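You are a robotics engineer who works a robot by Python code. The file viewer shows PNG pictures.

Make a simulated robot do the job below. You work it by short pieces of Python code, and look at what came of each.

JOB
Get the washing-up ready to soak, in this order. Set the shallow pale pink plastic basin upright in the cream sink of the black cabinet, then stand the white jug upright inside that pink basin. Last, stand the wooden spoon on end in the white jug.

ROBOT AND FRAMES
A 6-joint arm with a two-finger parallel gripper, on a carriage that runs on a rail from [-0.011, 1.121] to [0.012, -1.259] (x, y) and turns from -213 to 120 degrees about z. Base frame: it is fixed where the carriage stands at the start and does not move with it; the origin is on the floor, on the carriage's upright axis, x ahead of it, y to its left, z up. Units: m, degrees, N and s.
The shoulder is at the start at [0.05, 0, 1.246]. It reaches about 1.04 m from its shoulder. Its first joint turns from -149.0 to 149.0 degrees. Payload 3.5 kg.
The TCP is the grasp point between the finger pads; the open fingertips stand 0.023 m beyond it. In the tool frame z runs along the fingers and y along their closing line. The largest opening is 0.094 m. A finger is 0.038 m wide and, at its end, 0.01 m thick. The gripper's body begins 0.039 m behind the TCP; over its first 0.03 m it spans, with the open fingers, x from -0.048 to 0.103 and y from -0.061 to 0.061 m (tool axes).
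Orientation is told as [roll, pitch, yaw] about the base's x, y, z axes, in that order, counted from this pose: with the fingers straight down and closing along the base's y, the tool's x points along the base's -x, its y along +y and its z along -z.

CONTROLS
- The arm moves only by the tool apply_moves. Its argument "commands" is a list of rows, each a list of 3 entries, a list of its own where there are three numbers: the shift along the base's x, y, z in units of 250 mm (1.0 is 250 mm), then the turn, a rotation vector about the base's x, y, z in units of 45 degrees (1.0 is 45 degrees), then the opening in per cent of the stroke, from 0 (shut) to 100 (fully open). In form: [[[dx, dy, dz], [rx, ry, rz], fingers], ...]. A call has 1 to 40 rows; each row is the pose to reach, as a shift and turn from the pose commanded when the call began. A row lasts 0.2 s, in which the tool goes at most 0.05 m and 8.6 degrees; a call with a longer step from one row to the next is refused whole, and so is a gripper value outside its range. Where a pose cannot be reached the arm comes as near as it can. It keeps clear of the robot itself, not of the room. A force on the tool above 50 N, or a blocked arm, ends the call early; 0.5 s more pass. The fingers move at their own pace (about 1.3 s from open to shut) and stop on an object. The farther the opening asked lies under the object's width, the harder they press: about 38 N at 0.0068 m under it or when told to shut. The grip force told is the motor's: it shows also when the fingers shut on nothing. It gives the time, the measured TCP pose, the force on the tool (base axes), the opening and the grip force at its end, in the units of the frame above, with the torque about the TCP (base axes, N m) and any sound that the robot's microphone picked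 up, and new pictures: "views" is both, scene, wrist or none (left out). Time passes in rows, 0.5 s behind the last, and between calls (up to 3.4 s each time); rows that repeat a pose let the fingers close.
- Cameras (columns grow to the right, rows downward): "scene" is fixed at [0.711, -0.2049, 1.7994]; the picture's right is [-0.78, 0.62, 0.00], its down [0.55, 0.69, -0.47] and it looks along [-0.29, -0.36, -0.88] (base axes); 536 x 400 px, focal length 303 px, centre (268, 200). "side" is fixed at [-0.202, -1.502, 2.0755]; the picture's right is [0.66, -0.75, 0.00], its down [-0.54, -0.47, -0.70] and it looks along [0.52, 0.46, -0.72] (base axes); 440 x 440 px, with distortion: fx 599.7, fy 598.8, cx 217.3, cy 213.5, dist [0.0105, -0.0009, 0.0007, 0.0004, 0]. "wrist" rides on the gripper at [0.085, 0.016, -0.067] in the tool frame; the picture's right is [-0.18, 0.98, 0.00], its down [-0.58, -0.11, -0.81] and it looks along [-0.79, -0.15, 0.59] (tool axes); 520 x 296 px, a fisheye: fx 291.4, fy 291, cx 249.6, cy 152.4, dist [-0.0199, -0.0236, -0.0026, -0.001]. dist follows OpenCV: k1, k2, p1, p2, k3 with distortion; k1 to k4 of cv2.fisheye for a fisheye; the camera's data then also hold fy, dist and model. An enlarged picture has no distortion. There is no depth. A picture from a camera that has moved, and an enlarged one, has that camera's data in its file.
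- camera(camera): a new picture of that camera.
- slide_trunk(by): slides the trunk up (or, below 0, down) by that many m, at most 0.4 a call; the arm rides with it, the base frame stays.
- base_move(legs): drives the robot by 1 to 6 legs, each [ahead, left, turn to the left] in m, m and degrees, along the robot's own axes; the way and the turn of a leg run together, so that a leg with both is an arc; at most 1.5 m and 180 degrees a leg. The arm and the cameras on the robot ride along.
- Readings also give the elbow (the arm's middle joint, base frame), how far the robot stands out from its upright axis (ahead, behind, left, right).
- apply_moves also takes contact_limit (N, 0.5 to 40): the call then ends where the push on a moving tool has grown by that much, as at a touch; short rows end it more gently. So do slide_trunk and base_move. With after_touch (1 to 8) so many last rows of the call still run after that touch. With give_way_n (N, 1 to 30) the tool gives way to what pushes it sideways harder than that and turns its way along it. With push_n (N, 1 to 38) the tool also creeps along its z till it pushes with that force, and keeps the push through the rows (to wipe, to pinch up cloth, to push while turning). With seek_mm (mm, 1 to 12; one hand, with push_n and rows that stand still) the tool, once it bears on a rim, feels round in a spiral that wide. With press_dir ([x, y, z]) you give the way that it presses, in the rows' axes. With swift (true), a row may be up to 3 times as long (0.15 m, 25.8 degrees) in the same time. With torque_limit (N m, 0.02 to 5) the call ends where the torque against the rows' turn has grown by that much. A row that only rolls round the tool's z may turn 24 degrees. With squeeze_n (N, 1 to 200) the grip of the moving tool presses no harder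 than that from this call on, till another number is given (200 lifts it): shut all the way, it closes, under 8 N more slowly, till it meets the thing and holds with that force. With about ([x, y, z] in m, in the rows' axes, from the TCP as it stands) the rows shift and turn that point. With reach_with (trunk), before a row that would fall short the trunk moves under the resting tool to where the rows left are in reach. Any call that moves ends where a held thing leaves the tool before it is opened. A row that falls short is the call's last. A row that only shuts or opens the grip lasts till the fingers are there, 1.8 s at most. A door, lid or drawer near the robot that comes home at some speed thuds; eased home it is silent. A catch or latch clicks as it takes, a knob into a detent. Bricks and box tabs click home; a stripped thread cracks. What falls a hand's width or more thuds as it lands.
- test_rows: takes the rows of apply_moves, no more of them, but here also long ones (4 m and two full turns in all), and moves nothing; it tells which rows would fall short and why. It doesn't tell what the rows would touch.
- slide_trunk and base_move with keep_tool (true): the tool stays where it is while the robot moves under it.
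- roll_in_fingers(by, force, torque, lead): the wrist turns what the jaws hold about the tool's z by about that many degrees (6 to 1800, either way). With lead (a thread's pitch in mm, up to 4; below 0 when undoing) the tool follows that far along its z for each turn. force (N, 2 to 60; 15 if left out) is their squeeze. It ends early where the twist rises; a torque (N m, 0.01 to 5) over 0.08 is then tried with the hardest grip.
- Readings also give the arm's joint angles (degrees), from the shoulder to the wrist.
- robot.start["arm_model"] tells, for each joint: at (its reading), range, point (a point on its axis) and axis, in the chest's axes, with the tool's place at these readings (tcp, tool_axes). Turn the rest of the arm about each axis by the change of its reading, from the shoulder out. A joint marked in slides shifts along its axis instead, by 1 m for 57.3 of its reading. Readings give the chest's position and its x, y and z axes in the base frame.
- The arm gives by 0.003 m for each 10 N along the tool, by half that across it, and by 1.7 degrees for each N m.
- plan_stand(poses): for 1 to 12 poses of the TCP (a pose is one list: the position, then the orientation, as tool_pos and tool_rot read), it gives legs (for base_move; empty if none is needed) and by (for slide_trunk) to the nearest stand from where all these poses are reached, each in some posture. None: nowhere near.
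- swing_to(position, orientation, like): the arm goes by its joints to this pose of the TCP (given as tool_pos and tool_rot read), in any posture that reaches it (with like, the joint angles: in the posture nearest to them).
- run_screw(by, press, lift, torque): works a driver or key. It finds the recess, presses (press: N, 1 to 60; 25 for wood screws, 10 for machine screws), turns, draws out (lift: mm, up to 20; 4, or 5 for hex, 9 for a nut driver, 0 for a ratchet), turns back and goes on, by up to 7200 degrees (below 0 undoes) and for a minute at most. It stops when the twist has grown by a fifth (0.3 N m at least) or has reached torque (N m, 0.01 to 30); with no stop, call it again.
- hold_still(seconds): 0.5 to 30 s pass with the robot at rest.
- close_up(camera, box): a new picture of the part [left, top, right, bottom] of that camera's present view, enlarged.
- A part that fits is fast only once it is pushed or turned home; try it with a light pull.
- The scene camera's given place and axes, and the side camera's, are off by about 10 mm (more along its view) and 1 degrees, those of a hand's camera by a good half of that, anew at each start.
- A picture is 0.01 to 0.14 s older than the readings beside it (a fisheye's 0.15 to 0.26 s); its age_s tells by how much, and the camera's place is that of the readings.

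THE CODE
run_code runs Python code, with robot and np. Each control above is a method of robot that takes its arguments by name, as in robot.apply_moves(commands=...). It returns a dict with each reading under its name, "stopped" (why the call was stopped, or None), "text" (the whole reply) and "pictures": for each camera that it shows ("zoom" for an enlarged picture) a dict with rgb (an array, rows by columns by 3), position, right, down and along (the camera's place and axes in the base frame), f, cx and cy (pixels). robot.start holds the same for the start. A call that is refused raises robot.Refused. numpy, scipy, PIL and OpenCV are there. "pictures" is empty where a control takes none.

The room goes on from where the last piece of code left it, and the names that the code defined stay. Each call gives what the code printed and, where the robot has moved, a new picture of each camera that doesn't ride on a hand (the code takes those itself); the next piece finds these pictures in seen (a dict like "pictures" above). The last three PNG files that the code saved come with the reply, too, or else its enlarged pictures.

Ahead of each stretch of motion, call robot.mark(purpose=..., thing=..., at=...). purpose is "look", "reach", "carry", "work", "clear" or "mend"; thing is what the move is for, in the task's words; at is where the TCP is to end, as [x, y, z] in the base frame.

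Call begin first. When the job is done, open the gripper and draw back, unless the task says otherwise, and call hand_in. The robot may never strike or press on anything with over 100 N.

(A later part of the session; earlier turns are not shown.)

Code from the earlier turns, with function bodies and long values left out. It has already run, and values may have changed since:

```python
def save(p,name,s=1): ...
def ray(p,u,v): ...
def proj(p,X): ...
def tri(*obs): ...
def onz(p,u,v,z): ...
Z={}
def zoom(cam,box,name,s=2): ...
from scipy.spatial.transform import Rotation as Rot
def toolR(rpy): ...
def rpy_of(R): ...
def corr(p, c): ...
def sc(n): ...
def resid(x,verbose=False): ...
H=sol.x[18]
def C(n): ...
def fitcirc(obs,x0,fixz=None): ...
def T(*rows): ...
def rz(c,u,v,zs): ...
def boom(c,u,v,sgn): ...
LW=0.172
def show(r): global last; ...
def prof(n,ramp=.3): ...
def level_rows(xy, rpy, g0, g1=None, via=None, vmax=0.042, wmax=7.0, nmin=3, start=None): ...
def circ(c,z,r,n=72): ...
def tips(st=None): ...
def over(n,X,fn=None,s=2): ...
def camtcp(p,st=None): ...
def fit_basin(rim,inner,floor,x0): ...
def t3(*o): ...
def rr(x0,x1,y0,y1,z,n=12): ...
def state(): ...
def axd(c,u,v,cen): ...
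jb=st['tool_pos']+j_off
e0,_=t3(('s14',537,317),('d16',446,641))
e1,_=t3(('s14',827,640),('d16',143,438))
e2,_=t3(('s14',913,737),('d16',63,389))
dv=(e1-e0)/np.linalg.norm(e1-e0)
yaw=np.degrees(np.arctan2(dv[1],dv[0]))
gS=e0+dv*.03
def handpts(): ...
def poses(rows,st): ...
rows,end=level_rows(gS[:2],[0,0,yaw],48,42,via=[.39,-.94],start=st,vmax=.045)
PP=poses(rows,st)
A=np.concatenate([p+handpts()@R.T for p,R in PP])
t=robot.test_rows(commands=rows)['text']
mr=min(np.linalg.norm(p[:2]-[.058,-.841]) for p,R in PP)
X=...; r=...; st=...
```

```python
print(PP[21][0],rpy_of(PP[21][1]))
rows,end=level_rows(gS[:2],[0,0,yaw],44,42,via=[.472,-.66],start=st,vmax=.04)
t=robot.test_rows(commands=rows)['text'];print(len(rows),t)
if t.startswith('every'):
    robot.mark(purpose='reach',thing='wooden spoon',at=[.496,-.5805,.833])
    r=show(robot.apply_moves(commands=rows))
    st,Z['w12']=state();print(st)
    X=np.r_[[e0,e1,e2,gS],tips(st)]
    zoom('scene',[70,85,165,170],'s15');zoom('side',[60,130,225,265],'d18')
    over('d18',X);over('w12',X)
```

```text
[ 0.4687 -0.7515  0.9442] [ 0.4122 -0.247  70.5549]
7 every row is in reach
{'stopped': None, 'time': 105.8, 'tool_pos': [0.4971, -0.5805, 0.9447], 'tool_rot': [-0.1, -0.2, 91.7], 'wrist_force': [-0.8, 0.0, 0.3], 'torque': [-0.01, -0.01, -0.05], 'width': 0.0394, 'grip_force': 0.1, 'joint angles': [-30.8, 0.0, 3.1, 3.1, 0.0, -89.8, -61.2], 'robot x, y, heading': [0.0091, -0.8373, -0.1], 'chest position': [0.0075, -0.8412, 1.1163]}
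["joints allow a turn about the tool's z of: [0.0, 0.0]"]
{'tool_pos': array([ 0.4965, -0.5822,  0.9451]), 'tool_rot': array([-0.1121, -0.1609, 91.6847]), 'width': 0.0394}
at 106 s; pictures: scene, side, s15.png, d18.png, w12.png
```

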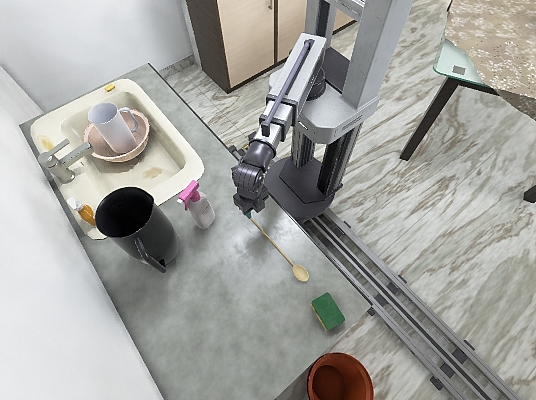

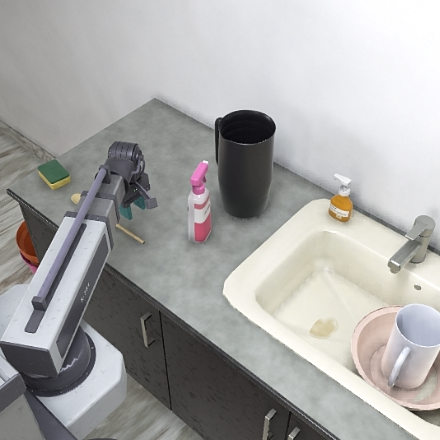

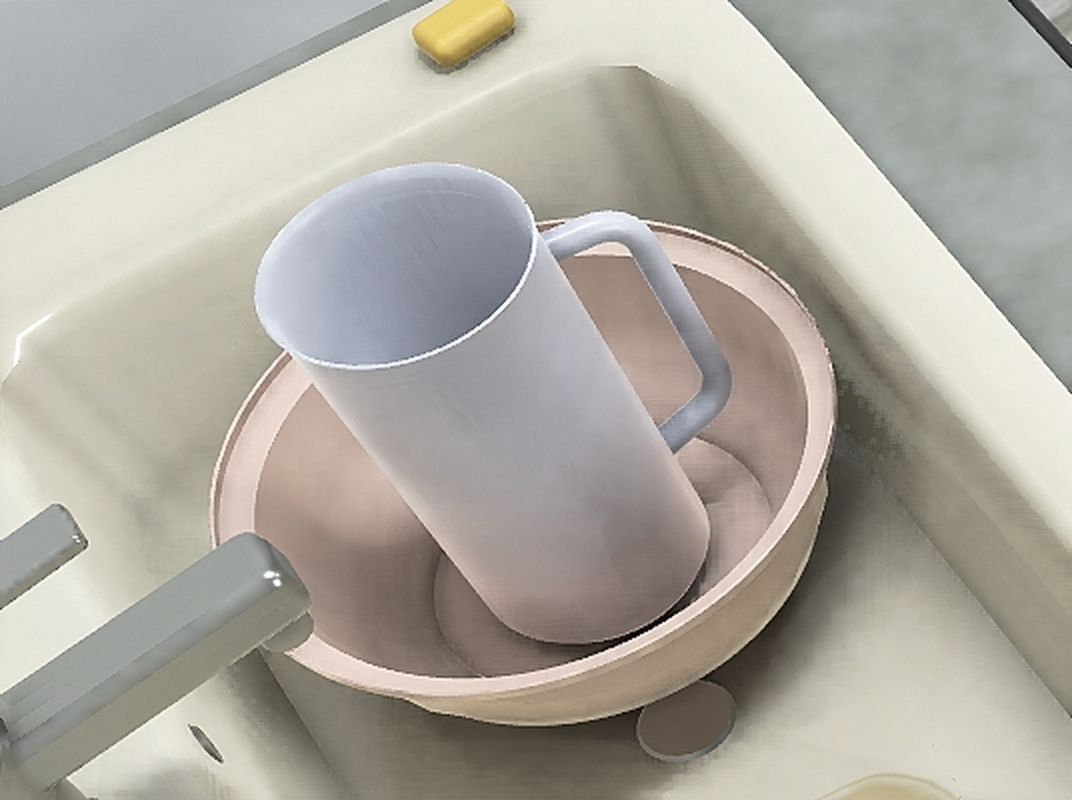

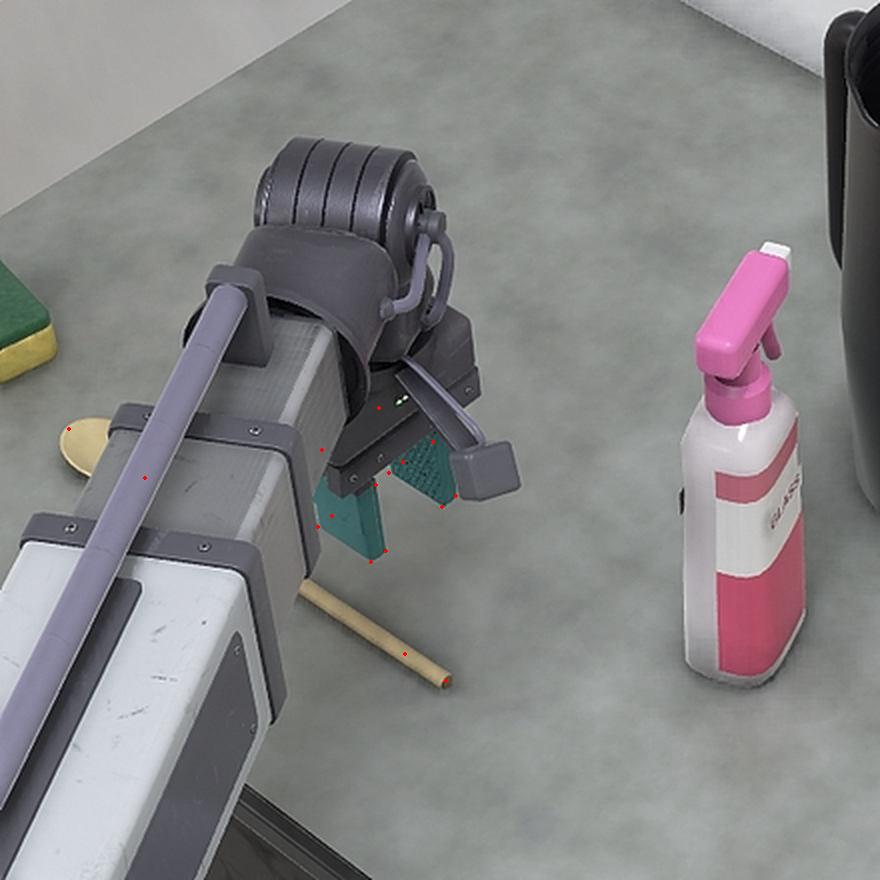

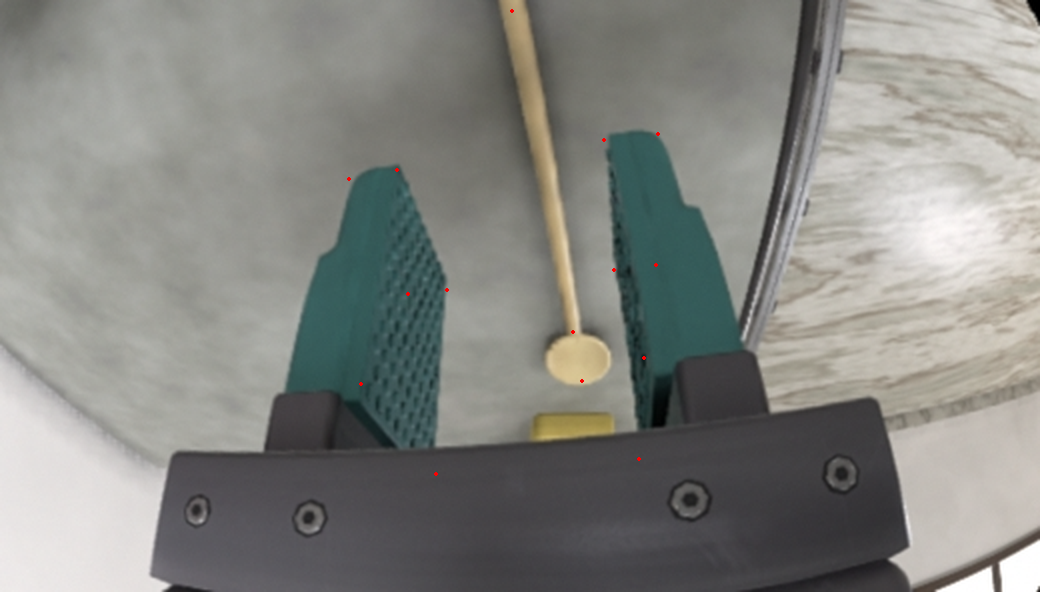

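```python
print('jug rim',fitcirc([('s15',u,v) for u,v in [(254,295),(430,162),(538,238),(355,370)]]+[('d17',u,v) for u,v in [(519,215),(670,99),(765,419),(590,355)]],[.7,-1.33,.89,.06]))
robot.mark(purpose='reach',thing='wooden spoon',at=[.496,-.581,.833])
r=show(robot.slide_trunk(by=-.112,contact_limit=3.5))
st,Z['w13']=state();print(st)
if st['tool_pos'][2]<.836:
    r=show(robot.apply_moves(commands=[[[0,0,0],[0,0,0],0]]))
st,Z['w12']=state();print(st)
X=np.r_[[e0,e1,e2,gS]]
over('w13',X);over('w12',X);zoom('scene',[215,180,325,290],'s13');over('s13',X)
```

```text
jug rim (array([ 0.7044, -1.3318,  0.8925,  0.0598]), np.float64(0.0011066489683664235))
{'stopped': 'the force on the tool changed by as much as was asked; the commanded pose is now the measured one', 'time': 113.8, 'tool_pos': [0.4966, -0.582, 0.833], 'tool_rot': [0.0, -0.1, 91.7], 'wrist_force': [0.5, -0.2, 3.6], 'torque': [-0.07, 0.06, -0.01], 'width': 0.0393, 'grip_force': 0.0, 'joint angles': [-30.8, 0.0, 3.1, 3.1, 0.0, -90.0, -61.1], 'robot x, y, heading': [0.0091, -0.8373, -0.1], 'chest position': [0.007, -0.8412, 1.0038]}
{'tool_pos': array([ 0.4964, -0.5824,  0.8328]), 'tool_rot': array([-0.1126, -0.0326, 91.6648]), 'width': 0.0393}
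{'stopped': None, 'time': 115.0, 'tool_pos': [0.4966, -0.582, 0.833], 'tool_rot': [0.0, -0.1, 91.7], 'wrist_force': [-0.7, 0.3, -0.1], 'torque': [0.01, -0.01, 0.0], 'width': 0.0075, 'grip_force': 37.7, 'joint angles': [-30.8, 0.0, 3.1, 3.1, 0.0, -90.0, -61.2], 'robot x, y, heading': [0.0091, -0.8373, -0.1], 'chest position': [0.0071, -0.8411, 1.0038]}
['mean force: [0.07, 0.11, 1.33]', "joints allow a turn about the tool's z of: [230.0, -110.0]"]
{'tool_pos': array([ 0.4964, -0.5824,  0.8328]), 'tool_rot': array([-0.0942, -0.0282, 91.681 ]), 'width': 0.0075}
at 115 s; pictures: scene, side, w13.png, w12.png, s13.png
```

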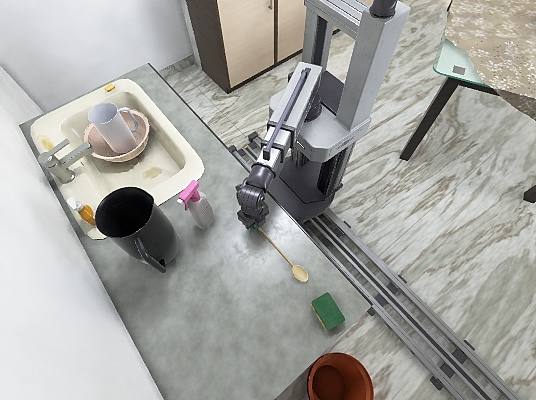

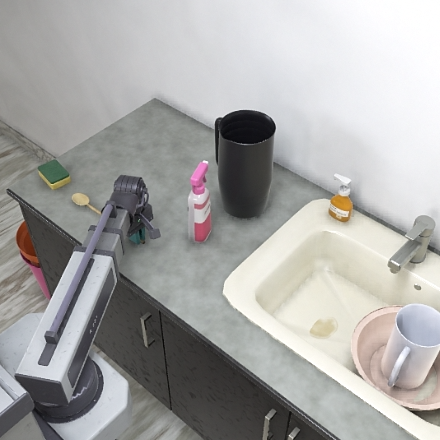

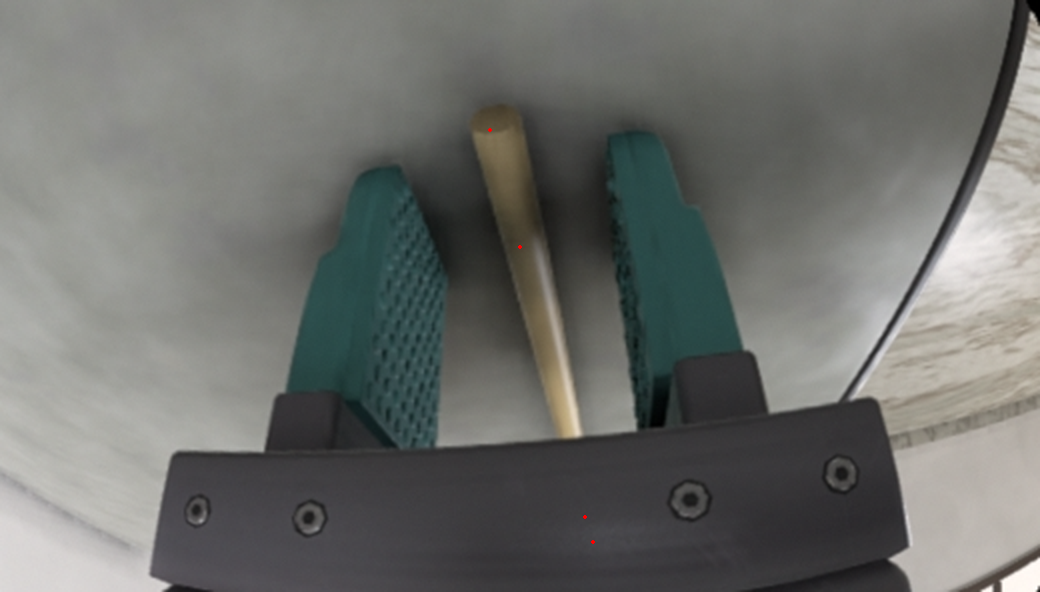

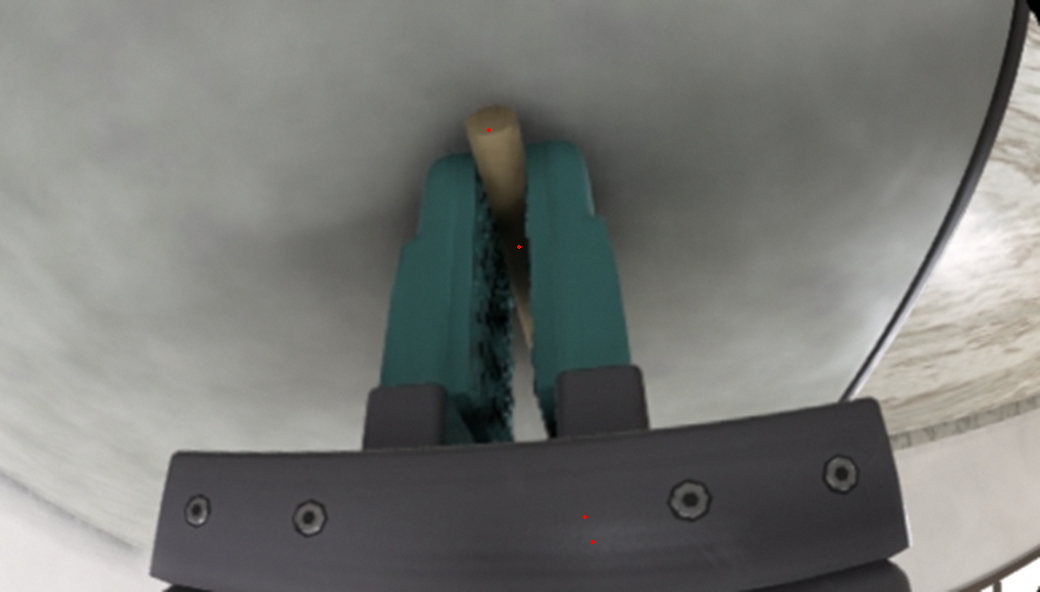

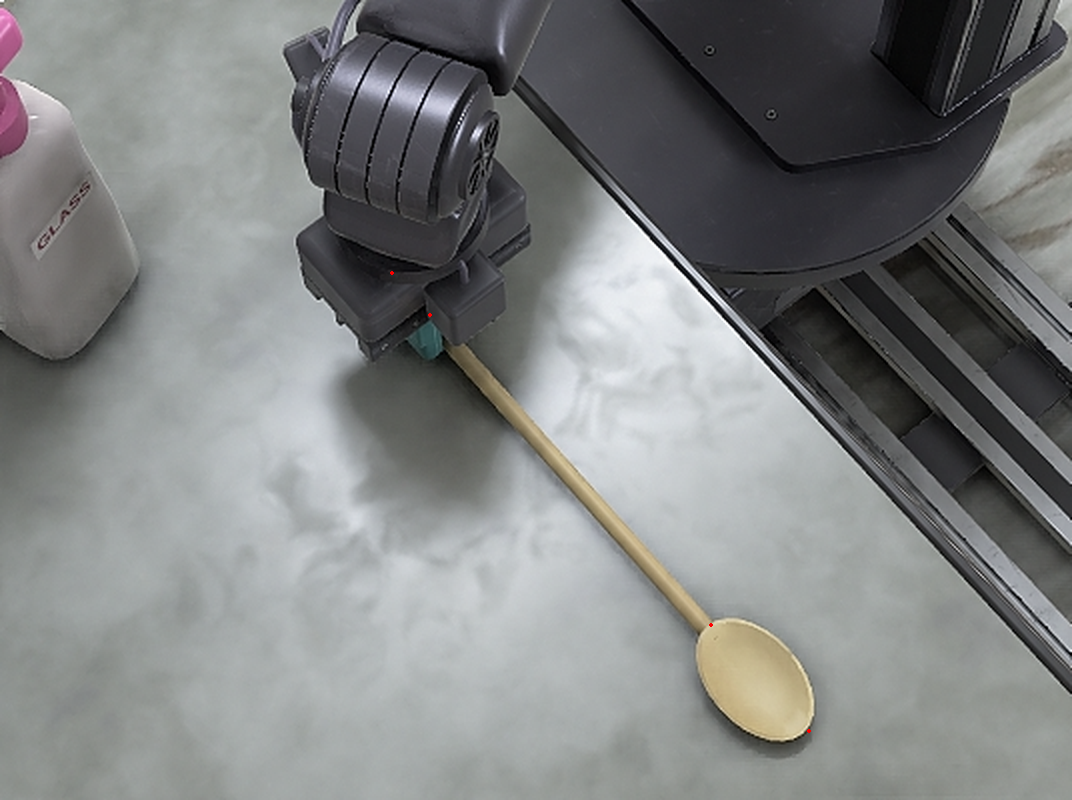

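```python
tip_t=np.array([-.268,0,.0165])
robot.mark(purpose='carry',thing='wooden spoon',at=[.496,-.582,1.068])
r=show(robot.slide_trunk(by=.235))
st,Z['w12']=state();print(st)
Rt=toolR(st['tool_rot']);X=np.array([st['tool_pos']+Rt@q for q in (tip_t,[.03,0,.018],[-.204,0,.016])])
over('w12',X);zoom('scene',[215,120,365,290],'s13');over('s13',X);zoom('side',[20,60,190,200],'d15');over('d15',X)
jc2=np.array([.7044,-1.332])
Rf=Rot.from_euler('x',-70,degrees=True).as_matrix()@toolR([0,0,90])
txy=jc2+[0,.028]-(Rf@tip_t)[:2];print(rpy_of(Rf),txy)
for via in (None,[.5,-.9],[.47,-.95],[.45,-1.0]):
    rows,end=level_rows(txy,rpy_of(Rf),0,via=via,start=st,vmax=.042)
    PP=poses(rows,st);A=np.concatenate([p+np.array([[x,0,.017] for x in np.linspace(.03,-.268,16)])@R.T for p,R in PP])
    B=A[A[:,2]<1.07];T_=A[A[:,2]<.93]
    print(via,len(rows),end,'tip',PP[-1][0]+PP[-1][1]@tip_t,'low',A[:,2].min(),'rad',min(np.linalg.norm((p-LW*R[:,2])[:2]-[.058,-.841]) for p,R in PP),'spray',np.linalg.norm(B[:,:2]-[.607,-.712],axis=1).min()-.025-.022,robot.test_rows(commands=rows)['text'])
```

```text
{'stopped': None, 'time': 118.1, 'tool_pos': [0.4968, -0.5817, 1.0678], 'tool_rot': [0.0, -0.1, 91.7], 'wrist_force': [0.6, 0.2, -0.4], 'torque': [-0.06, 0.02, -0.01], 'width': 0.0075, 'grip_force': 37.8, 'joint angles': [-30.8, 0.0, 3.1, 3.1, 0.0, -90.0, -61.2], 'robot x, y, heading': [0.0091, -0.8373, -0.1], 'chest position': [0.0078, -0.841, 1.2404]}
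{'tool_pos': array([ 0.4961, -0.5823,  1.0672]), 'tool_rot': array([-0.0722,  0.0685, 91.6664]), 'width': 0.0075}
[-0. 70. 90.] [ 0.7044 -1.3802]
None 30 [ 0.7044 -1.3802  1.1804] tip [ 0.7044 -1.304   0.9229] low 0.911292857426314 rad 0.4966870181125007 spray -0.016938271264612316 would fall short: row 16 (row 16: the arm can't take that pose from this posture; short by 0.011 m and 1.0 degrees; another posture of the arm reaches the last pose; with reach_with the robot looks for a place from which the rows are in reach)
[0.5, -0.9] 29 [ 0.7044 -1.3802  1.1804] tip [ 0.7044 -1.304   0.9229] low 0.9113249143919114 rad 0.4629635062153767 spray 0.027782245701428843 would fall short: row 16 (row 16: the arm can't take that pose from this posture; short by 0.011 m and 1.0 degrees; another posture of the arm reaches the last pose; with reach_with the robot looks for a place from which the rows are in reach)
[0.47, -0.95] 31 [ 0.7044 -1.3802  1.1804] tip [ 0.7044 -1.304   0.9229] low 0.9113593610262009 rad 0.4480376794509851 spray 0.04720921549909007 would fall short: row 16 (row 16: the arm can't take that pose from this posture; short by 0.011 m and 1.0 degrees; another posture of the arm reaches the last pose; with reach_with the robot looks for a place from which the rows are in reach)
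[0.45, -1.0] 33 [ 0.7044 -1.3802  1.1804] tip [ 0.7044 -1.304   0.9229] low 0.9112911985335945 rad 0.43772362396789927 spray 0.05903389658923024 would fall short: row 16 (row 16: the arm can't take that pose from this posture; short by 0.013 m and 1.0 degrees; another posture of the arm reaches the last pose; with reach_with the robot looks for a place from which the rows are in reach)
at 118 s; pictures: scene, side, w12.png, s13.png, d15.png
```

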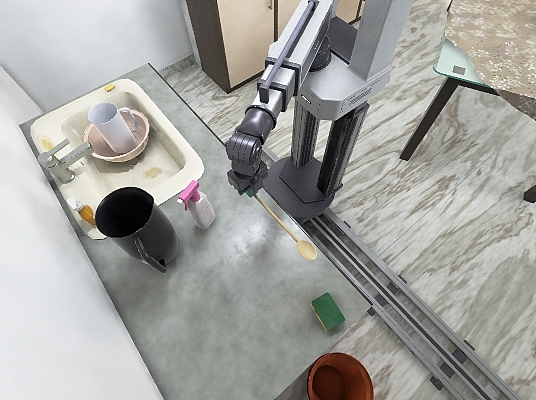

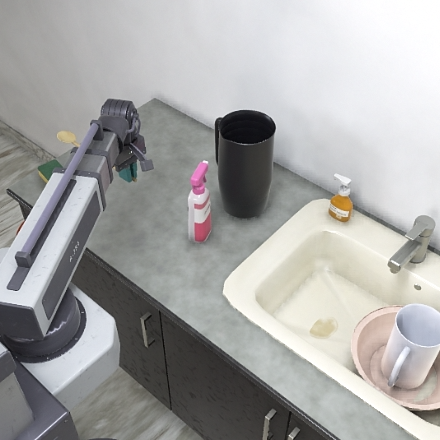

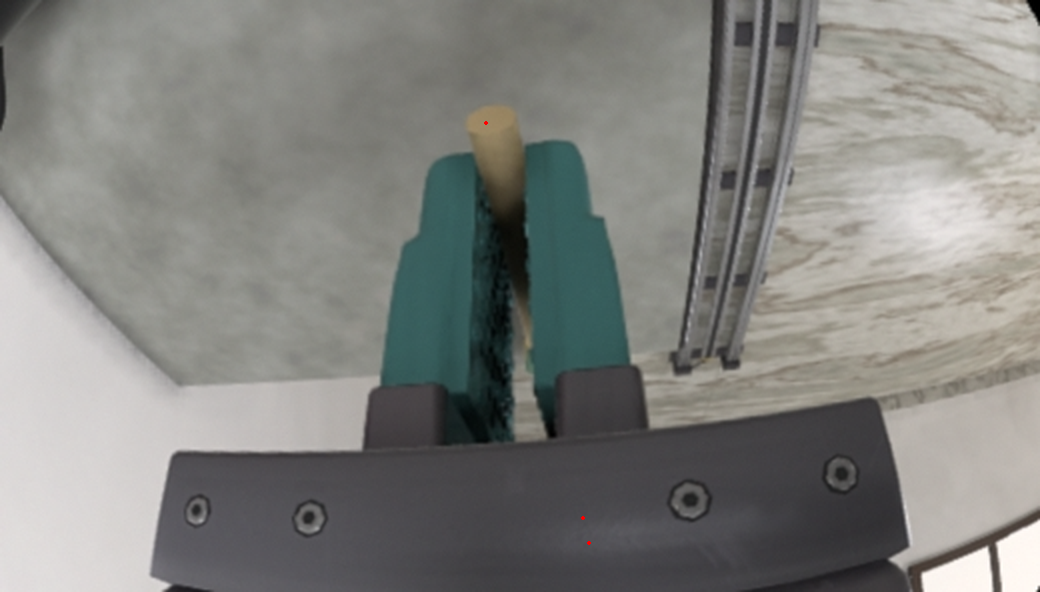

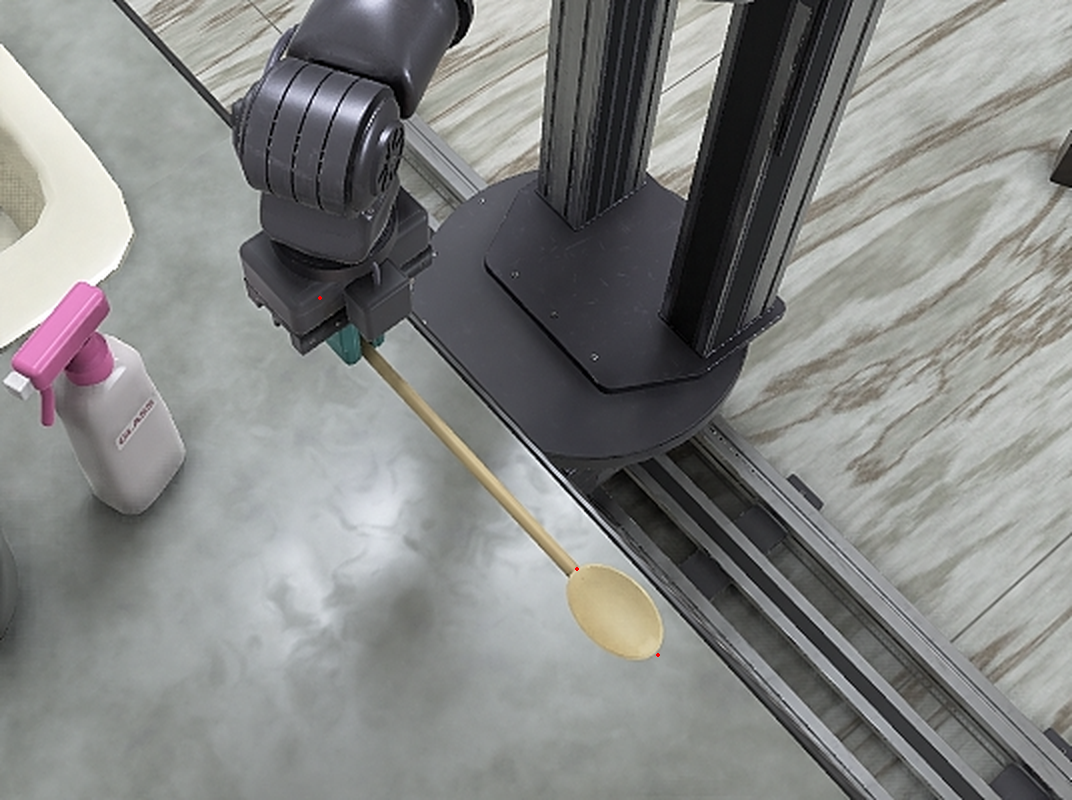

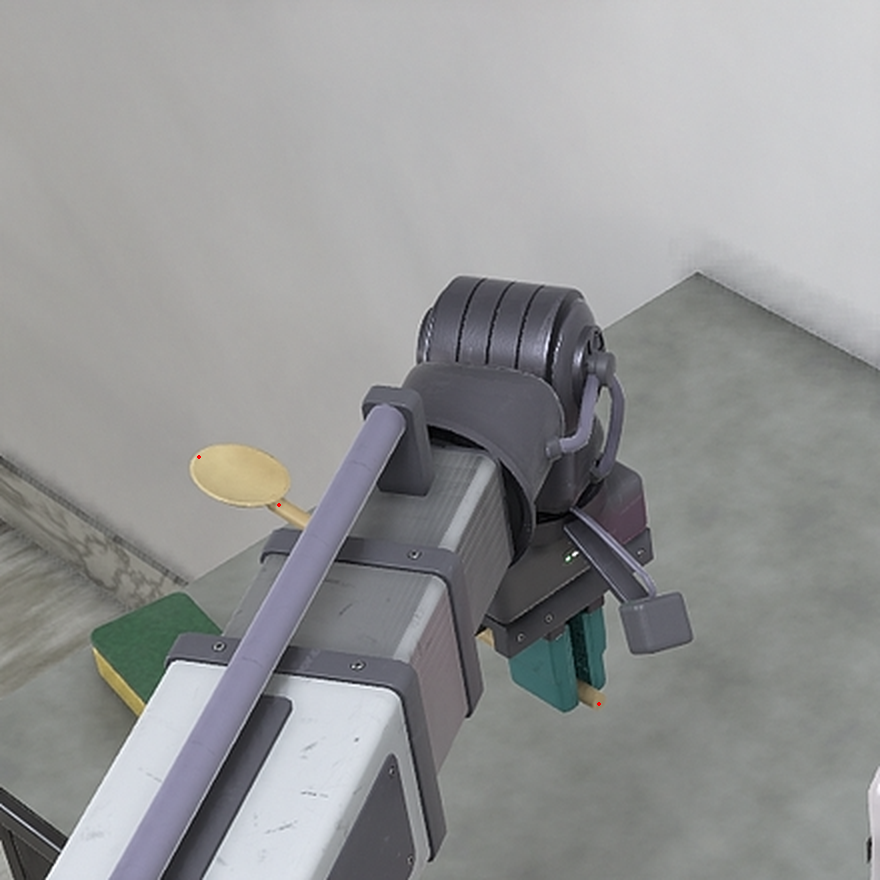

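```python
def path_rows(xy,Rb,g,via,st,n,rotf=lambda s:s,ramp=.2,dz=0.):
    p0=np.array(st['tool_pos'],float);Ra=toolR(st['tool_rot'])
    w0=p0-LW*Ra[:,2];w1=np.r_[np.array(xy)-LW*Rb[:2,2],w0[2]];wm=np.r_[via,w0[2]]
    rv=Rot.from_matrix(Rb@Ra.T).as_rotvec();rows=[]
    for s in prof(n,ramp):
        q=rotf(s);p=(1-s)**2*w0+2*s*(1-s)*wm+s*s*w1+LW*(Rot.from_rotvec(rv*q).as_matrix()@Ra)[:,2]+[0,0,dz*min(1,4*s)]
        rows.append([((p-p0)/.25).tolist(),(np.degrees(rv)*q/45).tolist(),g])
    return rows
def joints(p,R):
    w=p-LW*R[:,2];d=w[:2]-[.058,-.841];a=np.arctan2(d[1],d[0]);z=Rot.from_euler('z',-a).as_matrix()@R[:,2]
    return np.array([-np.degrees(a),np.linalg.norm(d),np.degrees(np.arctan2(z[1],-z[2])),-np.degrees(np.arccos(z[0]))])
sm=lambda a:(lambda s:(lambda u:u*u*(3-2*u))(np.clip((s-a)/(1-a),0,1)))
for n in (30,40):
  for nm,f in (('lin',lambda s:s),('late',sm(.1))):
    rows=path_rows(txy,Rf,0,[.47,-.95],st,n,f);PP=poses(rows,st)
    J=np.array([joints(*q) for q in PP])
    print(n,nm,np.linalg.norm(np.diff([p for p,R in PP],axis=0),axis=1).max(),np.abs(np.diff(J,axis=0)).max(0),J[:,3].min(),robot.test_rows(commands=rows)['text'])
```

```text
30 lin 0.03810180170598775 [3.6623 0.0256 3.0521 2.1564] -93.33736557792493 every row is in reach
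30 late 0.04072868123165555 [3.6623 0.0256 4.5287 2.5353] -90.81034043129348 would fall short: row 16 (row 16: the arm can't take that pose from this posture; short by 0.011 m and 1.0 degrees; another posture of the arm reaches the last pose; with reach_with the robot looks for a place from which the rows are in reach)
40 lin 0.028612310096416328 [2.7487 0.0193 2.2902 1.6174] -93.36543243053731 every row is in reach
40 late 0.030557803919019362 [2.7487 0.0193 3.3979 1.9058] -90.82691548748252 every row is in reach
at 118 s; pictures: scene, side
```

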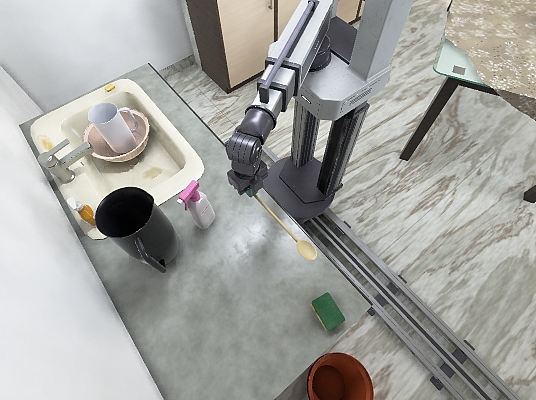

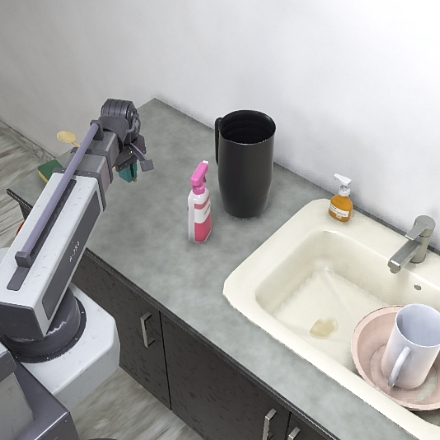

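```python
rows=path_rows(txy,Rf,0,[.465,-.95],st,36,lambda s:1-max(0,1-s)**1.2);PP=poses(rows,st)
A=np.concatenate([p+np.array([[x,y,.021] for x in np.linspace(.03,-.268,16) for y in (-.022,.022)])@R.T for p,R in PP])
sp=np.linalg.norm(A[A[:,2]<1.07][:,:2]-[.607,-.712],axis=1).min()-.025
jz=A[np.linalg.norm(A[:,:2]-jc2,axis=1)<.08][:,2].min();tap=np.linalg.norm(A[A[:,2]<1.0][:,:2]-[.81,-1.2],axis=1).min()
t=robot.test_rows(commands=rows)['text'];print(sp,jz,tap,t)
if t.startswith('every') and sp>.035 and jz>.908:
    robot.mark(purpose='carry',thing='wooden spoon',at=[float(txy[0]),float(txy[1]),.949])
    r=show(robot.apply_moves(commands=rows))
    st,Z['w12']=state();print(st)
    Rt=toolR(st['tool_rot']);X=np.array([st['tool_pos']+Rt@q for q in (tip_t,[.03,0,.018],[-.204,0,.016])]);print(X)
    X=np.r_[X,circ(jc2,.8925,.06,36)]
    over('w12',X);zoom('scene',[10,10,210,170],'s13');over('s13',X);zoom('side',[290,190,440,390],'d15');over('d15',X)
```

```text
0.05193744219522362 0.9182761635091738 0.12782665466896867 every row is in reach
{'stopped': None, 'time': 121.7, 'tool_pos': [0.5207, -0.9673, 1.0968], 'tool_rot': [0.5, 33.8, 91.2], 'wrist_force': [0.1, 1.1, -0.2], 'torque': [-0.1, 0.0, 0.01], 'width': 0.0075, 'grip_force': 37.7, 'joint angles': [3.5, 0.0, 1.8, 1.8, -33.6, -87.7, -94.1], 'robot x, y, heading': [0.0091, -0.8373, -0.0], 'chest position': [0.0079, -0.8409, 1.2399]}
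["out of reach, approached as far as the arm can: row 16 (row 16: the arm can't take that pose from this posture; short by 0.011 m and 1.0 degrees)", "joints allow a turn about the tool's z of: [260.0, -70.0]"]
{'tool_pos': array([ 0.521 , -0.9666,  1.0958]), 'tool_rot': array([ 0.4973, 33.691 , 91.2709]), 'width': 0.0075}
[[ 0.5161 -0.7528  0.9335]
 [ 0.5216 -1.0015  1.0975]
 [ 0.5173 -0.8058  0.9694]]
at 122 s; pictures: scene, side, w12.png, s13.png, d15.png
```

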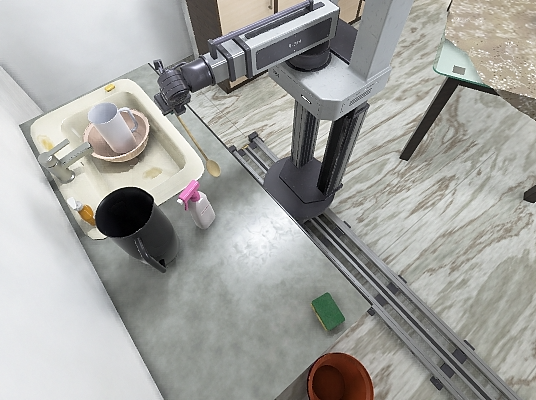

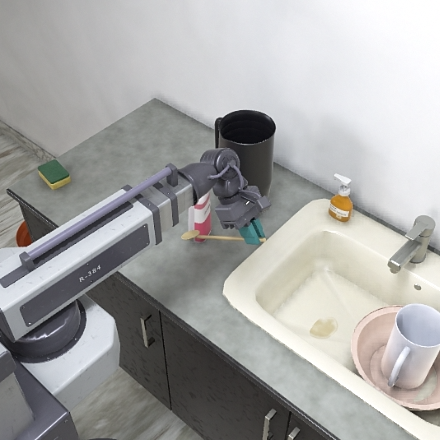

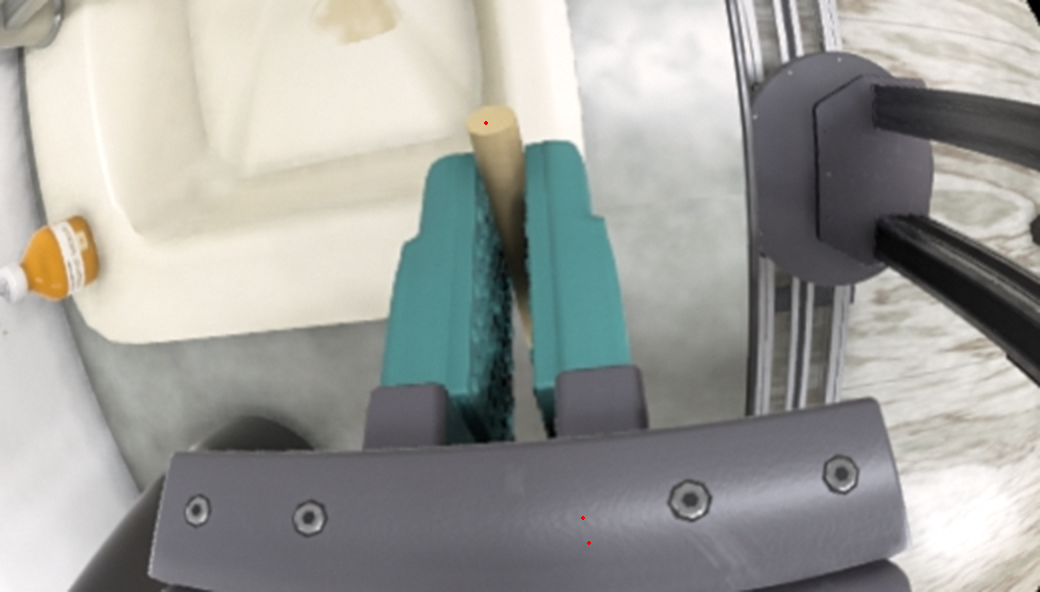

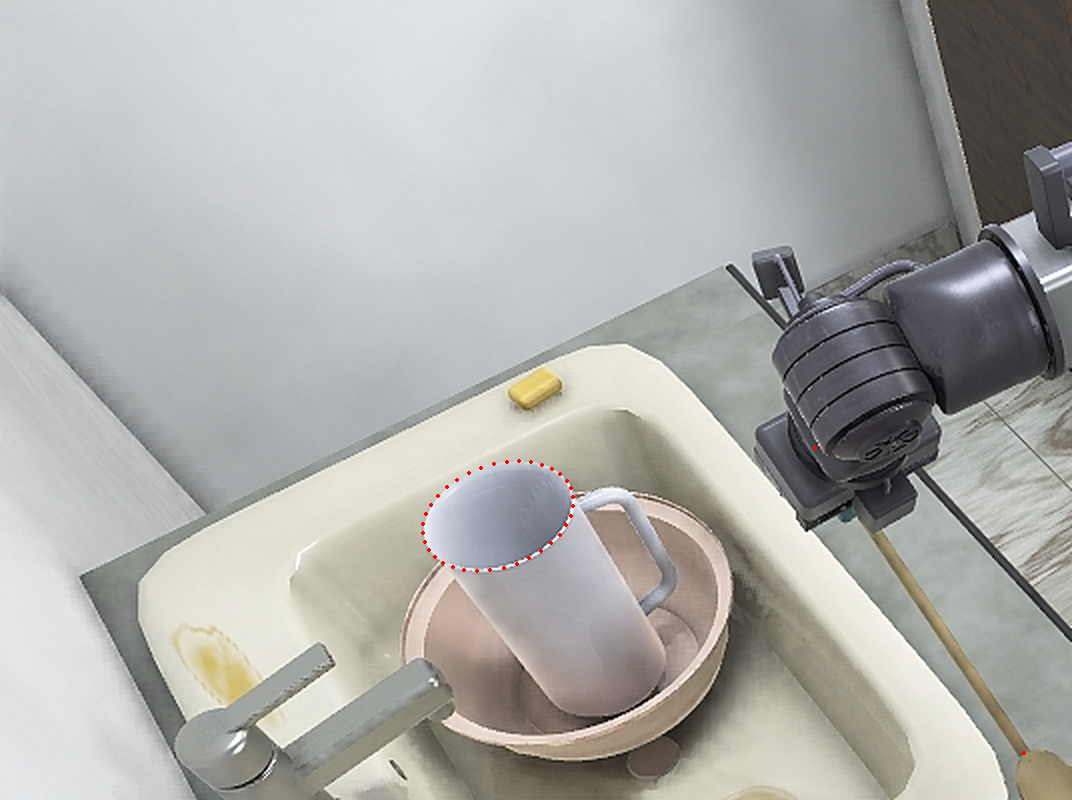

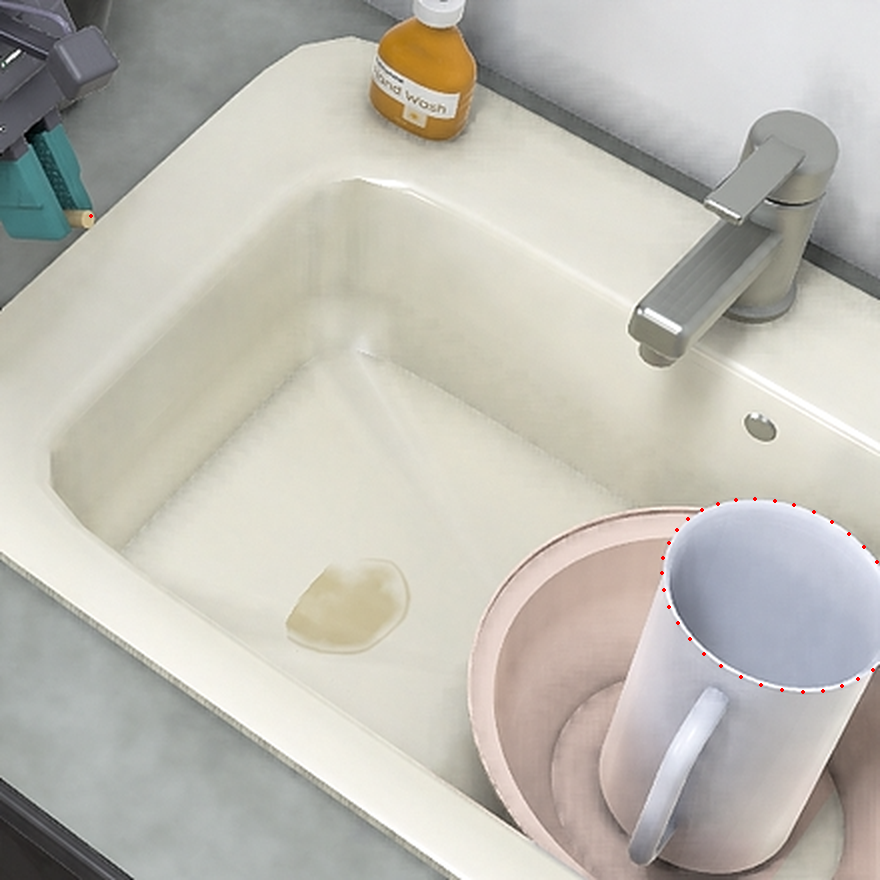

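```python
print(PP[15][0],rpy_of(PP[15][1]))
rows=path_rows(txy,Rf,0,[.575,-1.06],st,23,lambda s:1-max(0,1-s)**1.2);PP=poses(rows,st)
A=np.concatenate([p+np.array([[x,y,.021] for x in np.linspace(.03,-.268,16) for y in (-.022,.022)])@R.T for p,R in PP])
sp=np.linalg.norm(A[A[:,2]<1.07][:,:2]-[.607,-.712],axis=1).min()-.025
jz=A[np.linalg.norm(A[:,:2]-jc2,axis=1)<.08][:,2].min();tap=np.linalg.norm(A[A[:,2]<1.0][:,:2]-[.81,-1.2],axis=1).min()
t=robot.test_rows(commands=rows)['text'];print(sp,jz,tap,t,np.linalg.norm(np.diff([p for p,R in PP],axis=0),axis=1).max())
if t.startswith('every') and sp>.035 and jz>.908:
    robot.mark(purpose='carry',thing='wooden spoon',at=[float(txy[0]),float(txy[1]),.949])
    r=show(robot.apply_moves(commands=rows))
    st,Z['w12']=state();print(st)
    Rt=toolR(st['tool_rot']);X=np.array([st['tool_pos']+Rt@q for q in (tip_t,[.03,0,.018],[-.204,0,.016])]);print(X)
    X=np.r_[X,circ(jc2,.8925,.06,36)]
    over('w12',X);zoom('scene',[10,10,210,170],'s13');over('s13',X);zoom('side',[290,190,440,390],'d15');over('d15',X)
```

```text
[ 0.5203 -0.9777  1.0973] [ 0.2735 34.4187 91.0148]
0.056597250153961325 0.9180179038110821 0.1262773936498253 would fall short: row 5, 6, 7 (row 5: the arm can't take that pose from this posture; short by 0.009 m and 1.0 degrees; no clear posture reaches the last pose from here; with reach_with the robot looks for a place from which the rows are in reach) 0.0265794703967727
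at 122 s; pictures: scene, side
```

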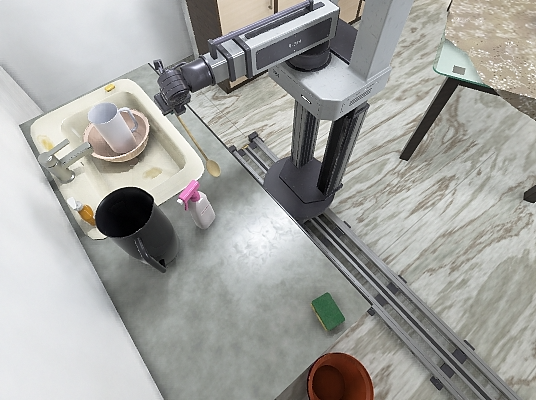

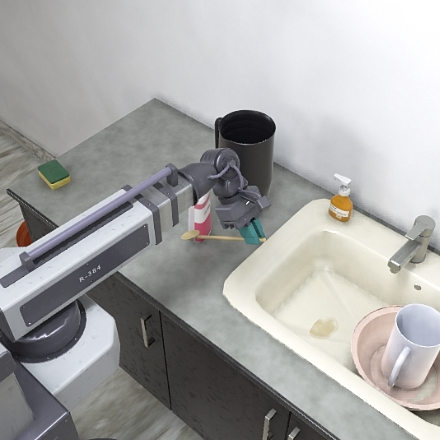

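```python
for dz in (-.004,-.003,-.002,-.001,0,.001,.002,.003,.004):
    rows=path_rows(txy,Rf,0,[.575,-1.06],st,23,lambda s:1-max(0,1-s)**1.2,dz=dz)
    print(dz,robot.test_rows(commands=rows)['text'][:190])
print(robot.test_rows(commands=[[[0,0,0],[0,0,0],0]])['text'])
```

```text
-0.004 would fall short: row 4, 5, 6, 7, 8, 9, 10, 11, 12, 13, 14, 15, 16, 17, 18, 19, 20, 21, 22, 23 (row 4: the arm can't take that pose from this posture; short by 0.023 m and 2.0 degrees; no cl
-0.003 would fall short: row 4, 5, 6, 7, 8, 9, 10, 11, 12, 13, 14, 15, 17, 18, 19, 20, 21, 22, 23 (row 4: the arm can't take that pose from this posture; short by 0.011 m and 1.0 degrees; no clear 
-0.002 would fall short: row 5, 6, 7, 8, 9, 10, 11, 12, 13, 20, 22, 23 (row 5: the arm can't take that pose from this posture; short by 0.027 m and 2.0 degrees; no clear posture reaches the last po
-0.001 would fall short: row 5, 6, 7, 8, 9, 10, 11, 12 (row 5: the arm can't take that pose from this posture; short by 0.018 m and 2.0 degrees; no clear posture reaches the last pose from here; wi
0 would fall short: row 5, 6, 7 (row 5: the arm can't take that pose from this posture; short by 0.009 m and 1.0 degrees; no clear posture reaches the last pose from here; with reach_with the 
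0.001 every row is in reach
0.002 every row is in reach
0.003 every row is in reach
0.004 would fall short: row 16 (row 16: the arm can't take that pose from this posture; short by 0.013 m and 1.0 degrees; another posture of the arm reaches the last pose; with reach_with the robo
every row is in reach
at 122 s; pictures: scene, side
```

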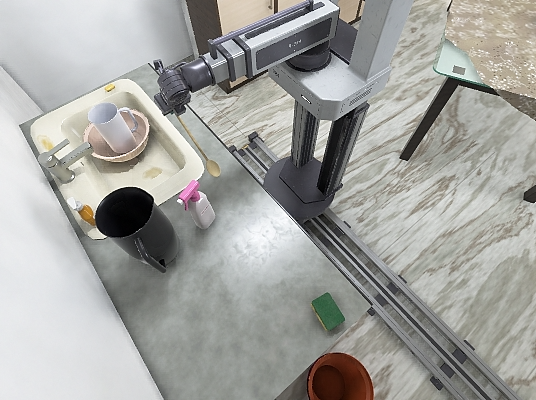

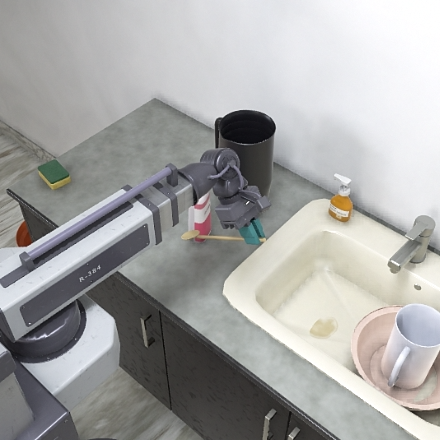

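```python
def best_dz(rows,rng=np.arange(-.003,.0051,.0005)):
    def mk(dz): return [[[a[0],a[1],a[2]+dz/.25*min(1,(i+1)/2)],b,g] for i,(a,b,g) in enumerate(rows)]
    ok=[float(dz) for dz in rng if robot.test_rows(commands=mk(float(dz)))['text'].startswith('every')]
    print('ok',np.round(ok,4))
    return mk(float(np.median(ok))) if ok else None
rows=best_dz(path_rows(txy,Rf,0,[.575,-1.06],st,21,lambda s:1-max(0,1-s)**1.2))
if rows:
    robot.mark(purpose='carry',thing='wooden spoon',at=[float(txy[0]),float(txy[1]),.949])
    r=show(robot.apply_moves(commands=rows))
    st,Z['w12']=state();print(st)
    Rt=toolR(st['tool_rot']);X=np.array([st['tool_pos']+Rt@q for q in (tip_t,[.03,0,.018],[-.204,0,.016])]);print(X)
    X=np.r_[X,circ(jc2,.8925,.06,36)]
    over('w12',X);zoom('scene',[10,10,210,170],'s13');over('s13',X);zoom('side',[290,190,440,390],'d15');over('d15',X)
```

```text
ok [0.0005 0.001  0.0015 0.002  0.0025 0.003  0.0035]
{'stopped': None, 'time': 126.2, 'tool_pos': [0.7041, -1.3827, 1.181], 'tool_rot': [-0.7, 69.7, 89.1], 'wrist_force': [0.2, 0.5, -1.1], 'torque': [0.0, 0.0, -0.01], 'width': 0.0075, 'grip_force': 38.3, 'joint angles': [30.2, 0.0, 10.0, 10.0, -66.8, -61.7, -101.2], 'robot x, y, heading': [0.0091, -0.8373, -0.1], 'chest position': [0.0079, -0.841, 1.24]}
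["joints allow a turn about the tool's z of: [270.0, -70.0]"]
{'tool_pos': array([ 0.7038, -1.3818,  1.1796]), 'tool_rot': array([-0.7471, 69.7619, 89.1791]), 'width': 0.0075}
[[ 0.7051 -1.3046  0.9225]
 [ 0.7036 -1.409   1.2015]
 [ 0.7048 -1.3262  0.9827]]
at 126 s; pictures: scene, side, w12.png, s13.png, d15.png
```

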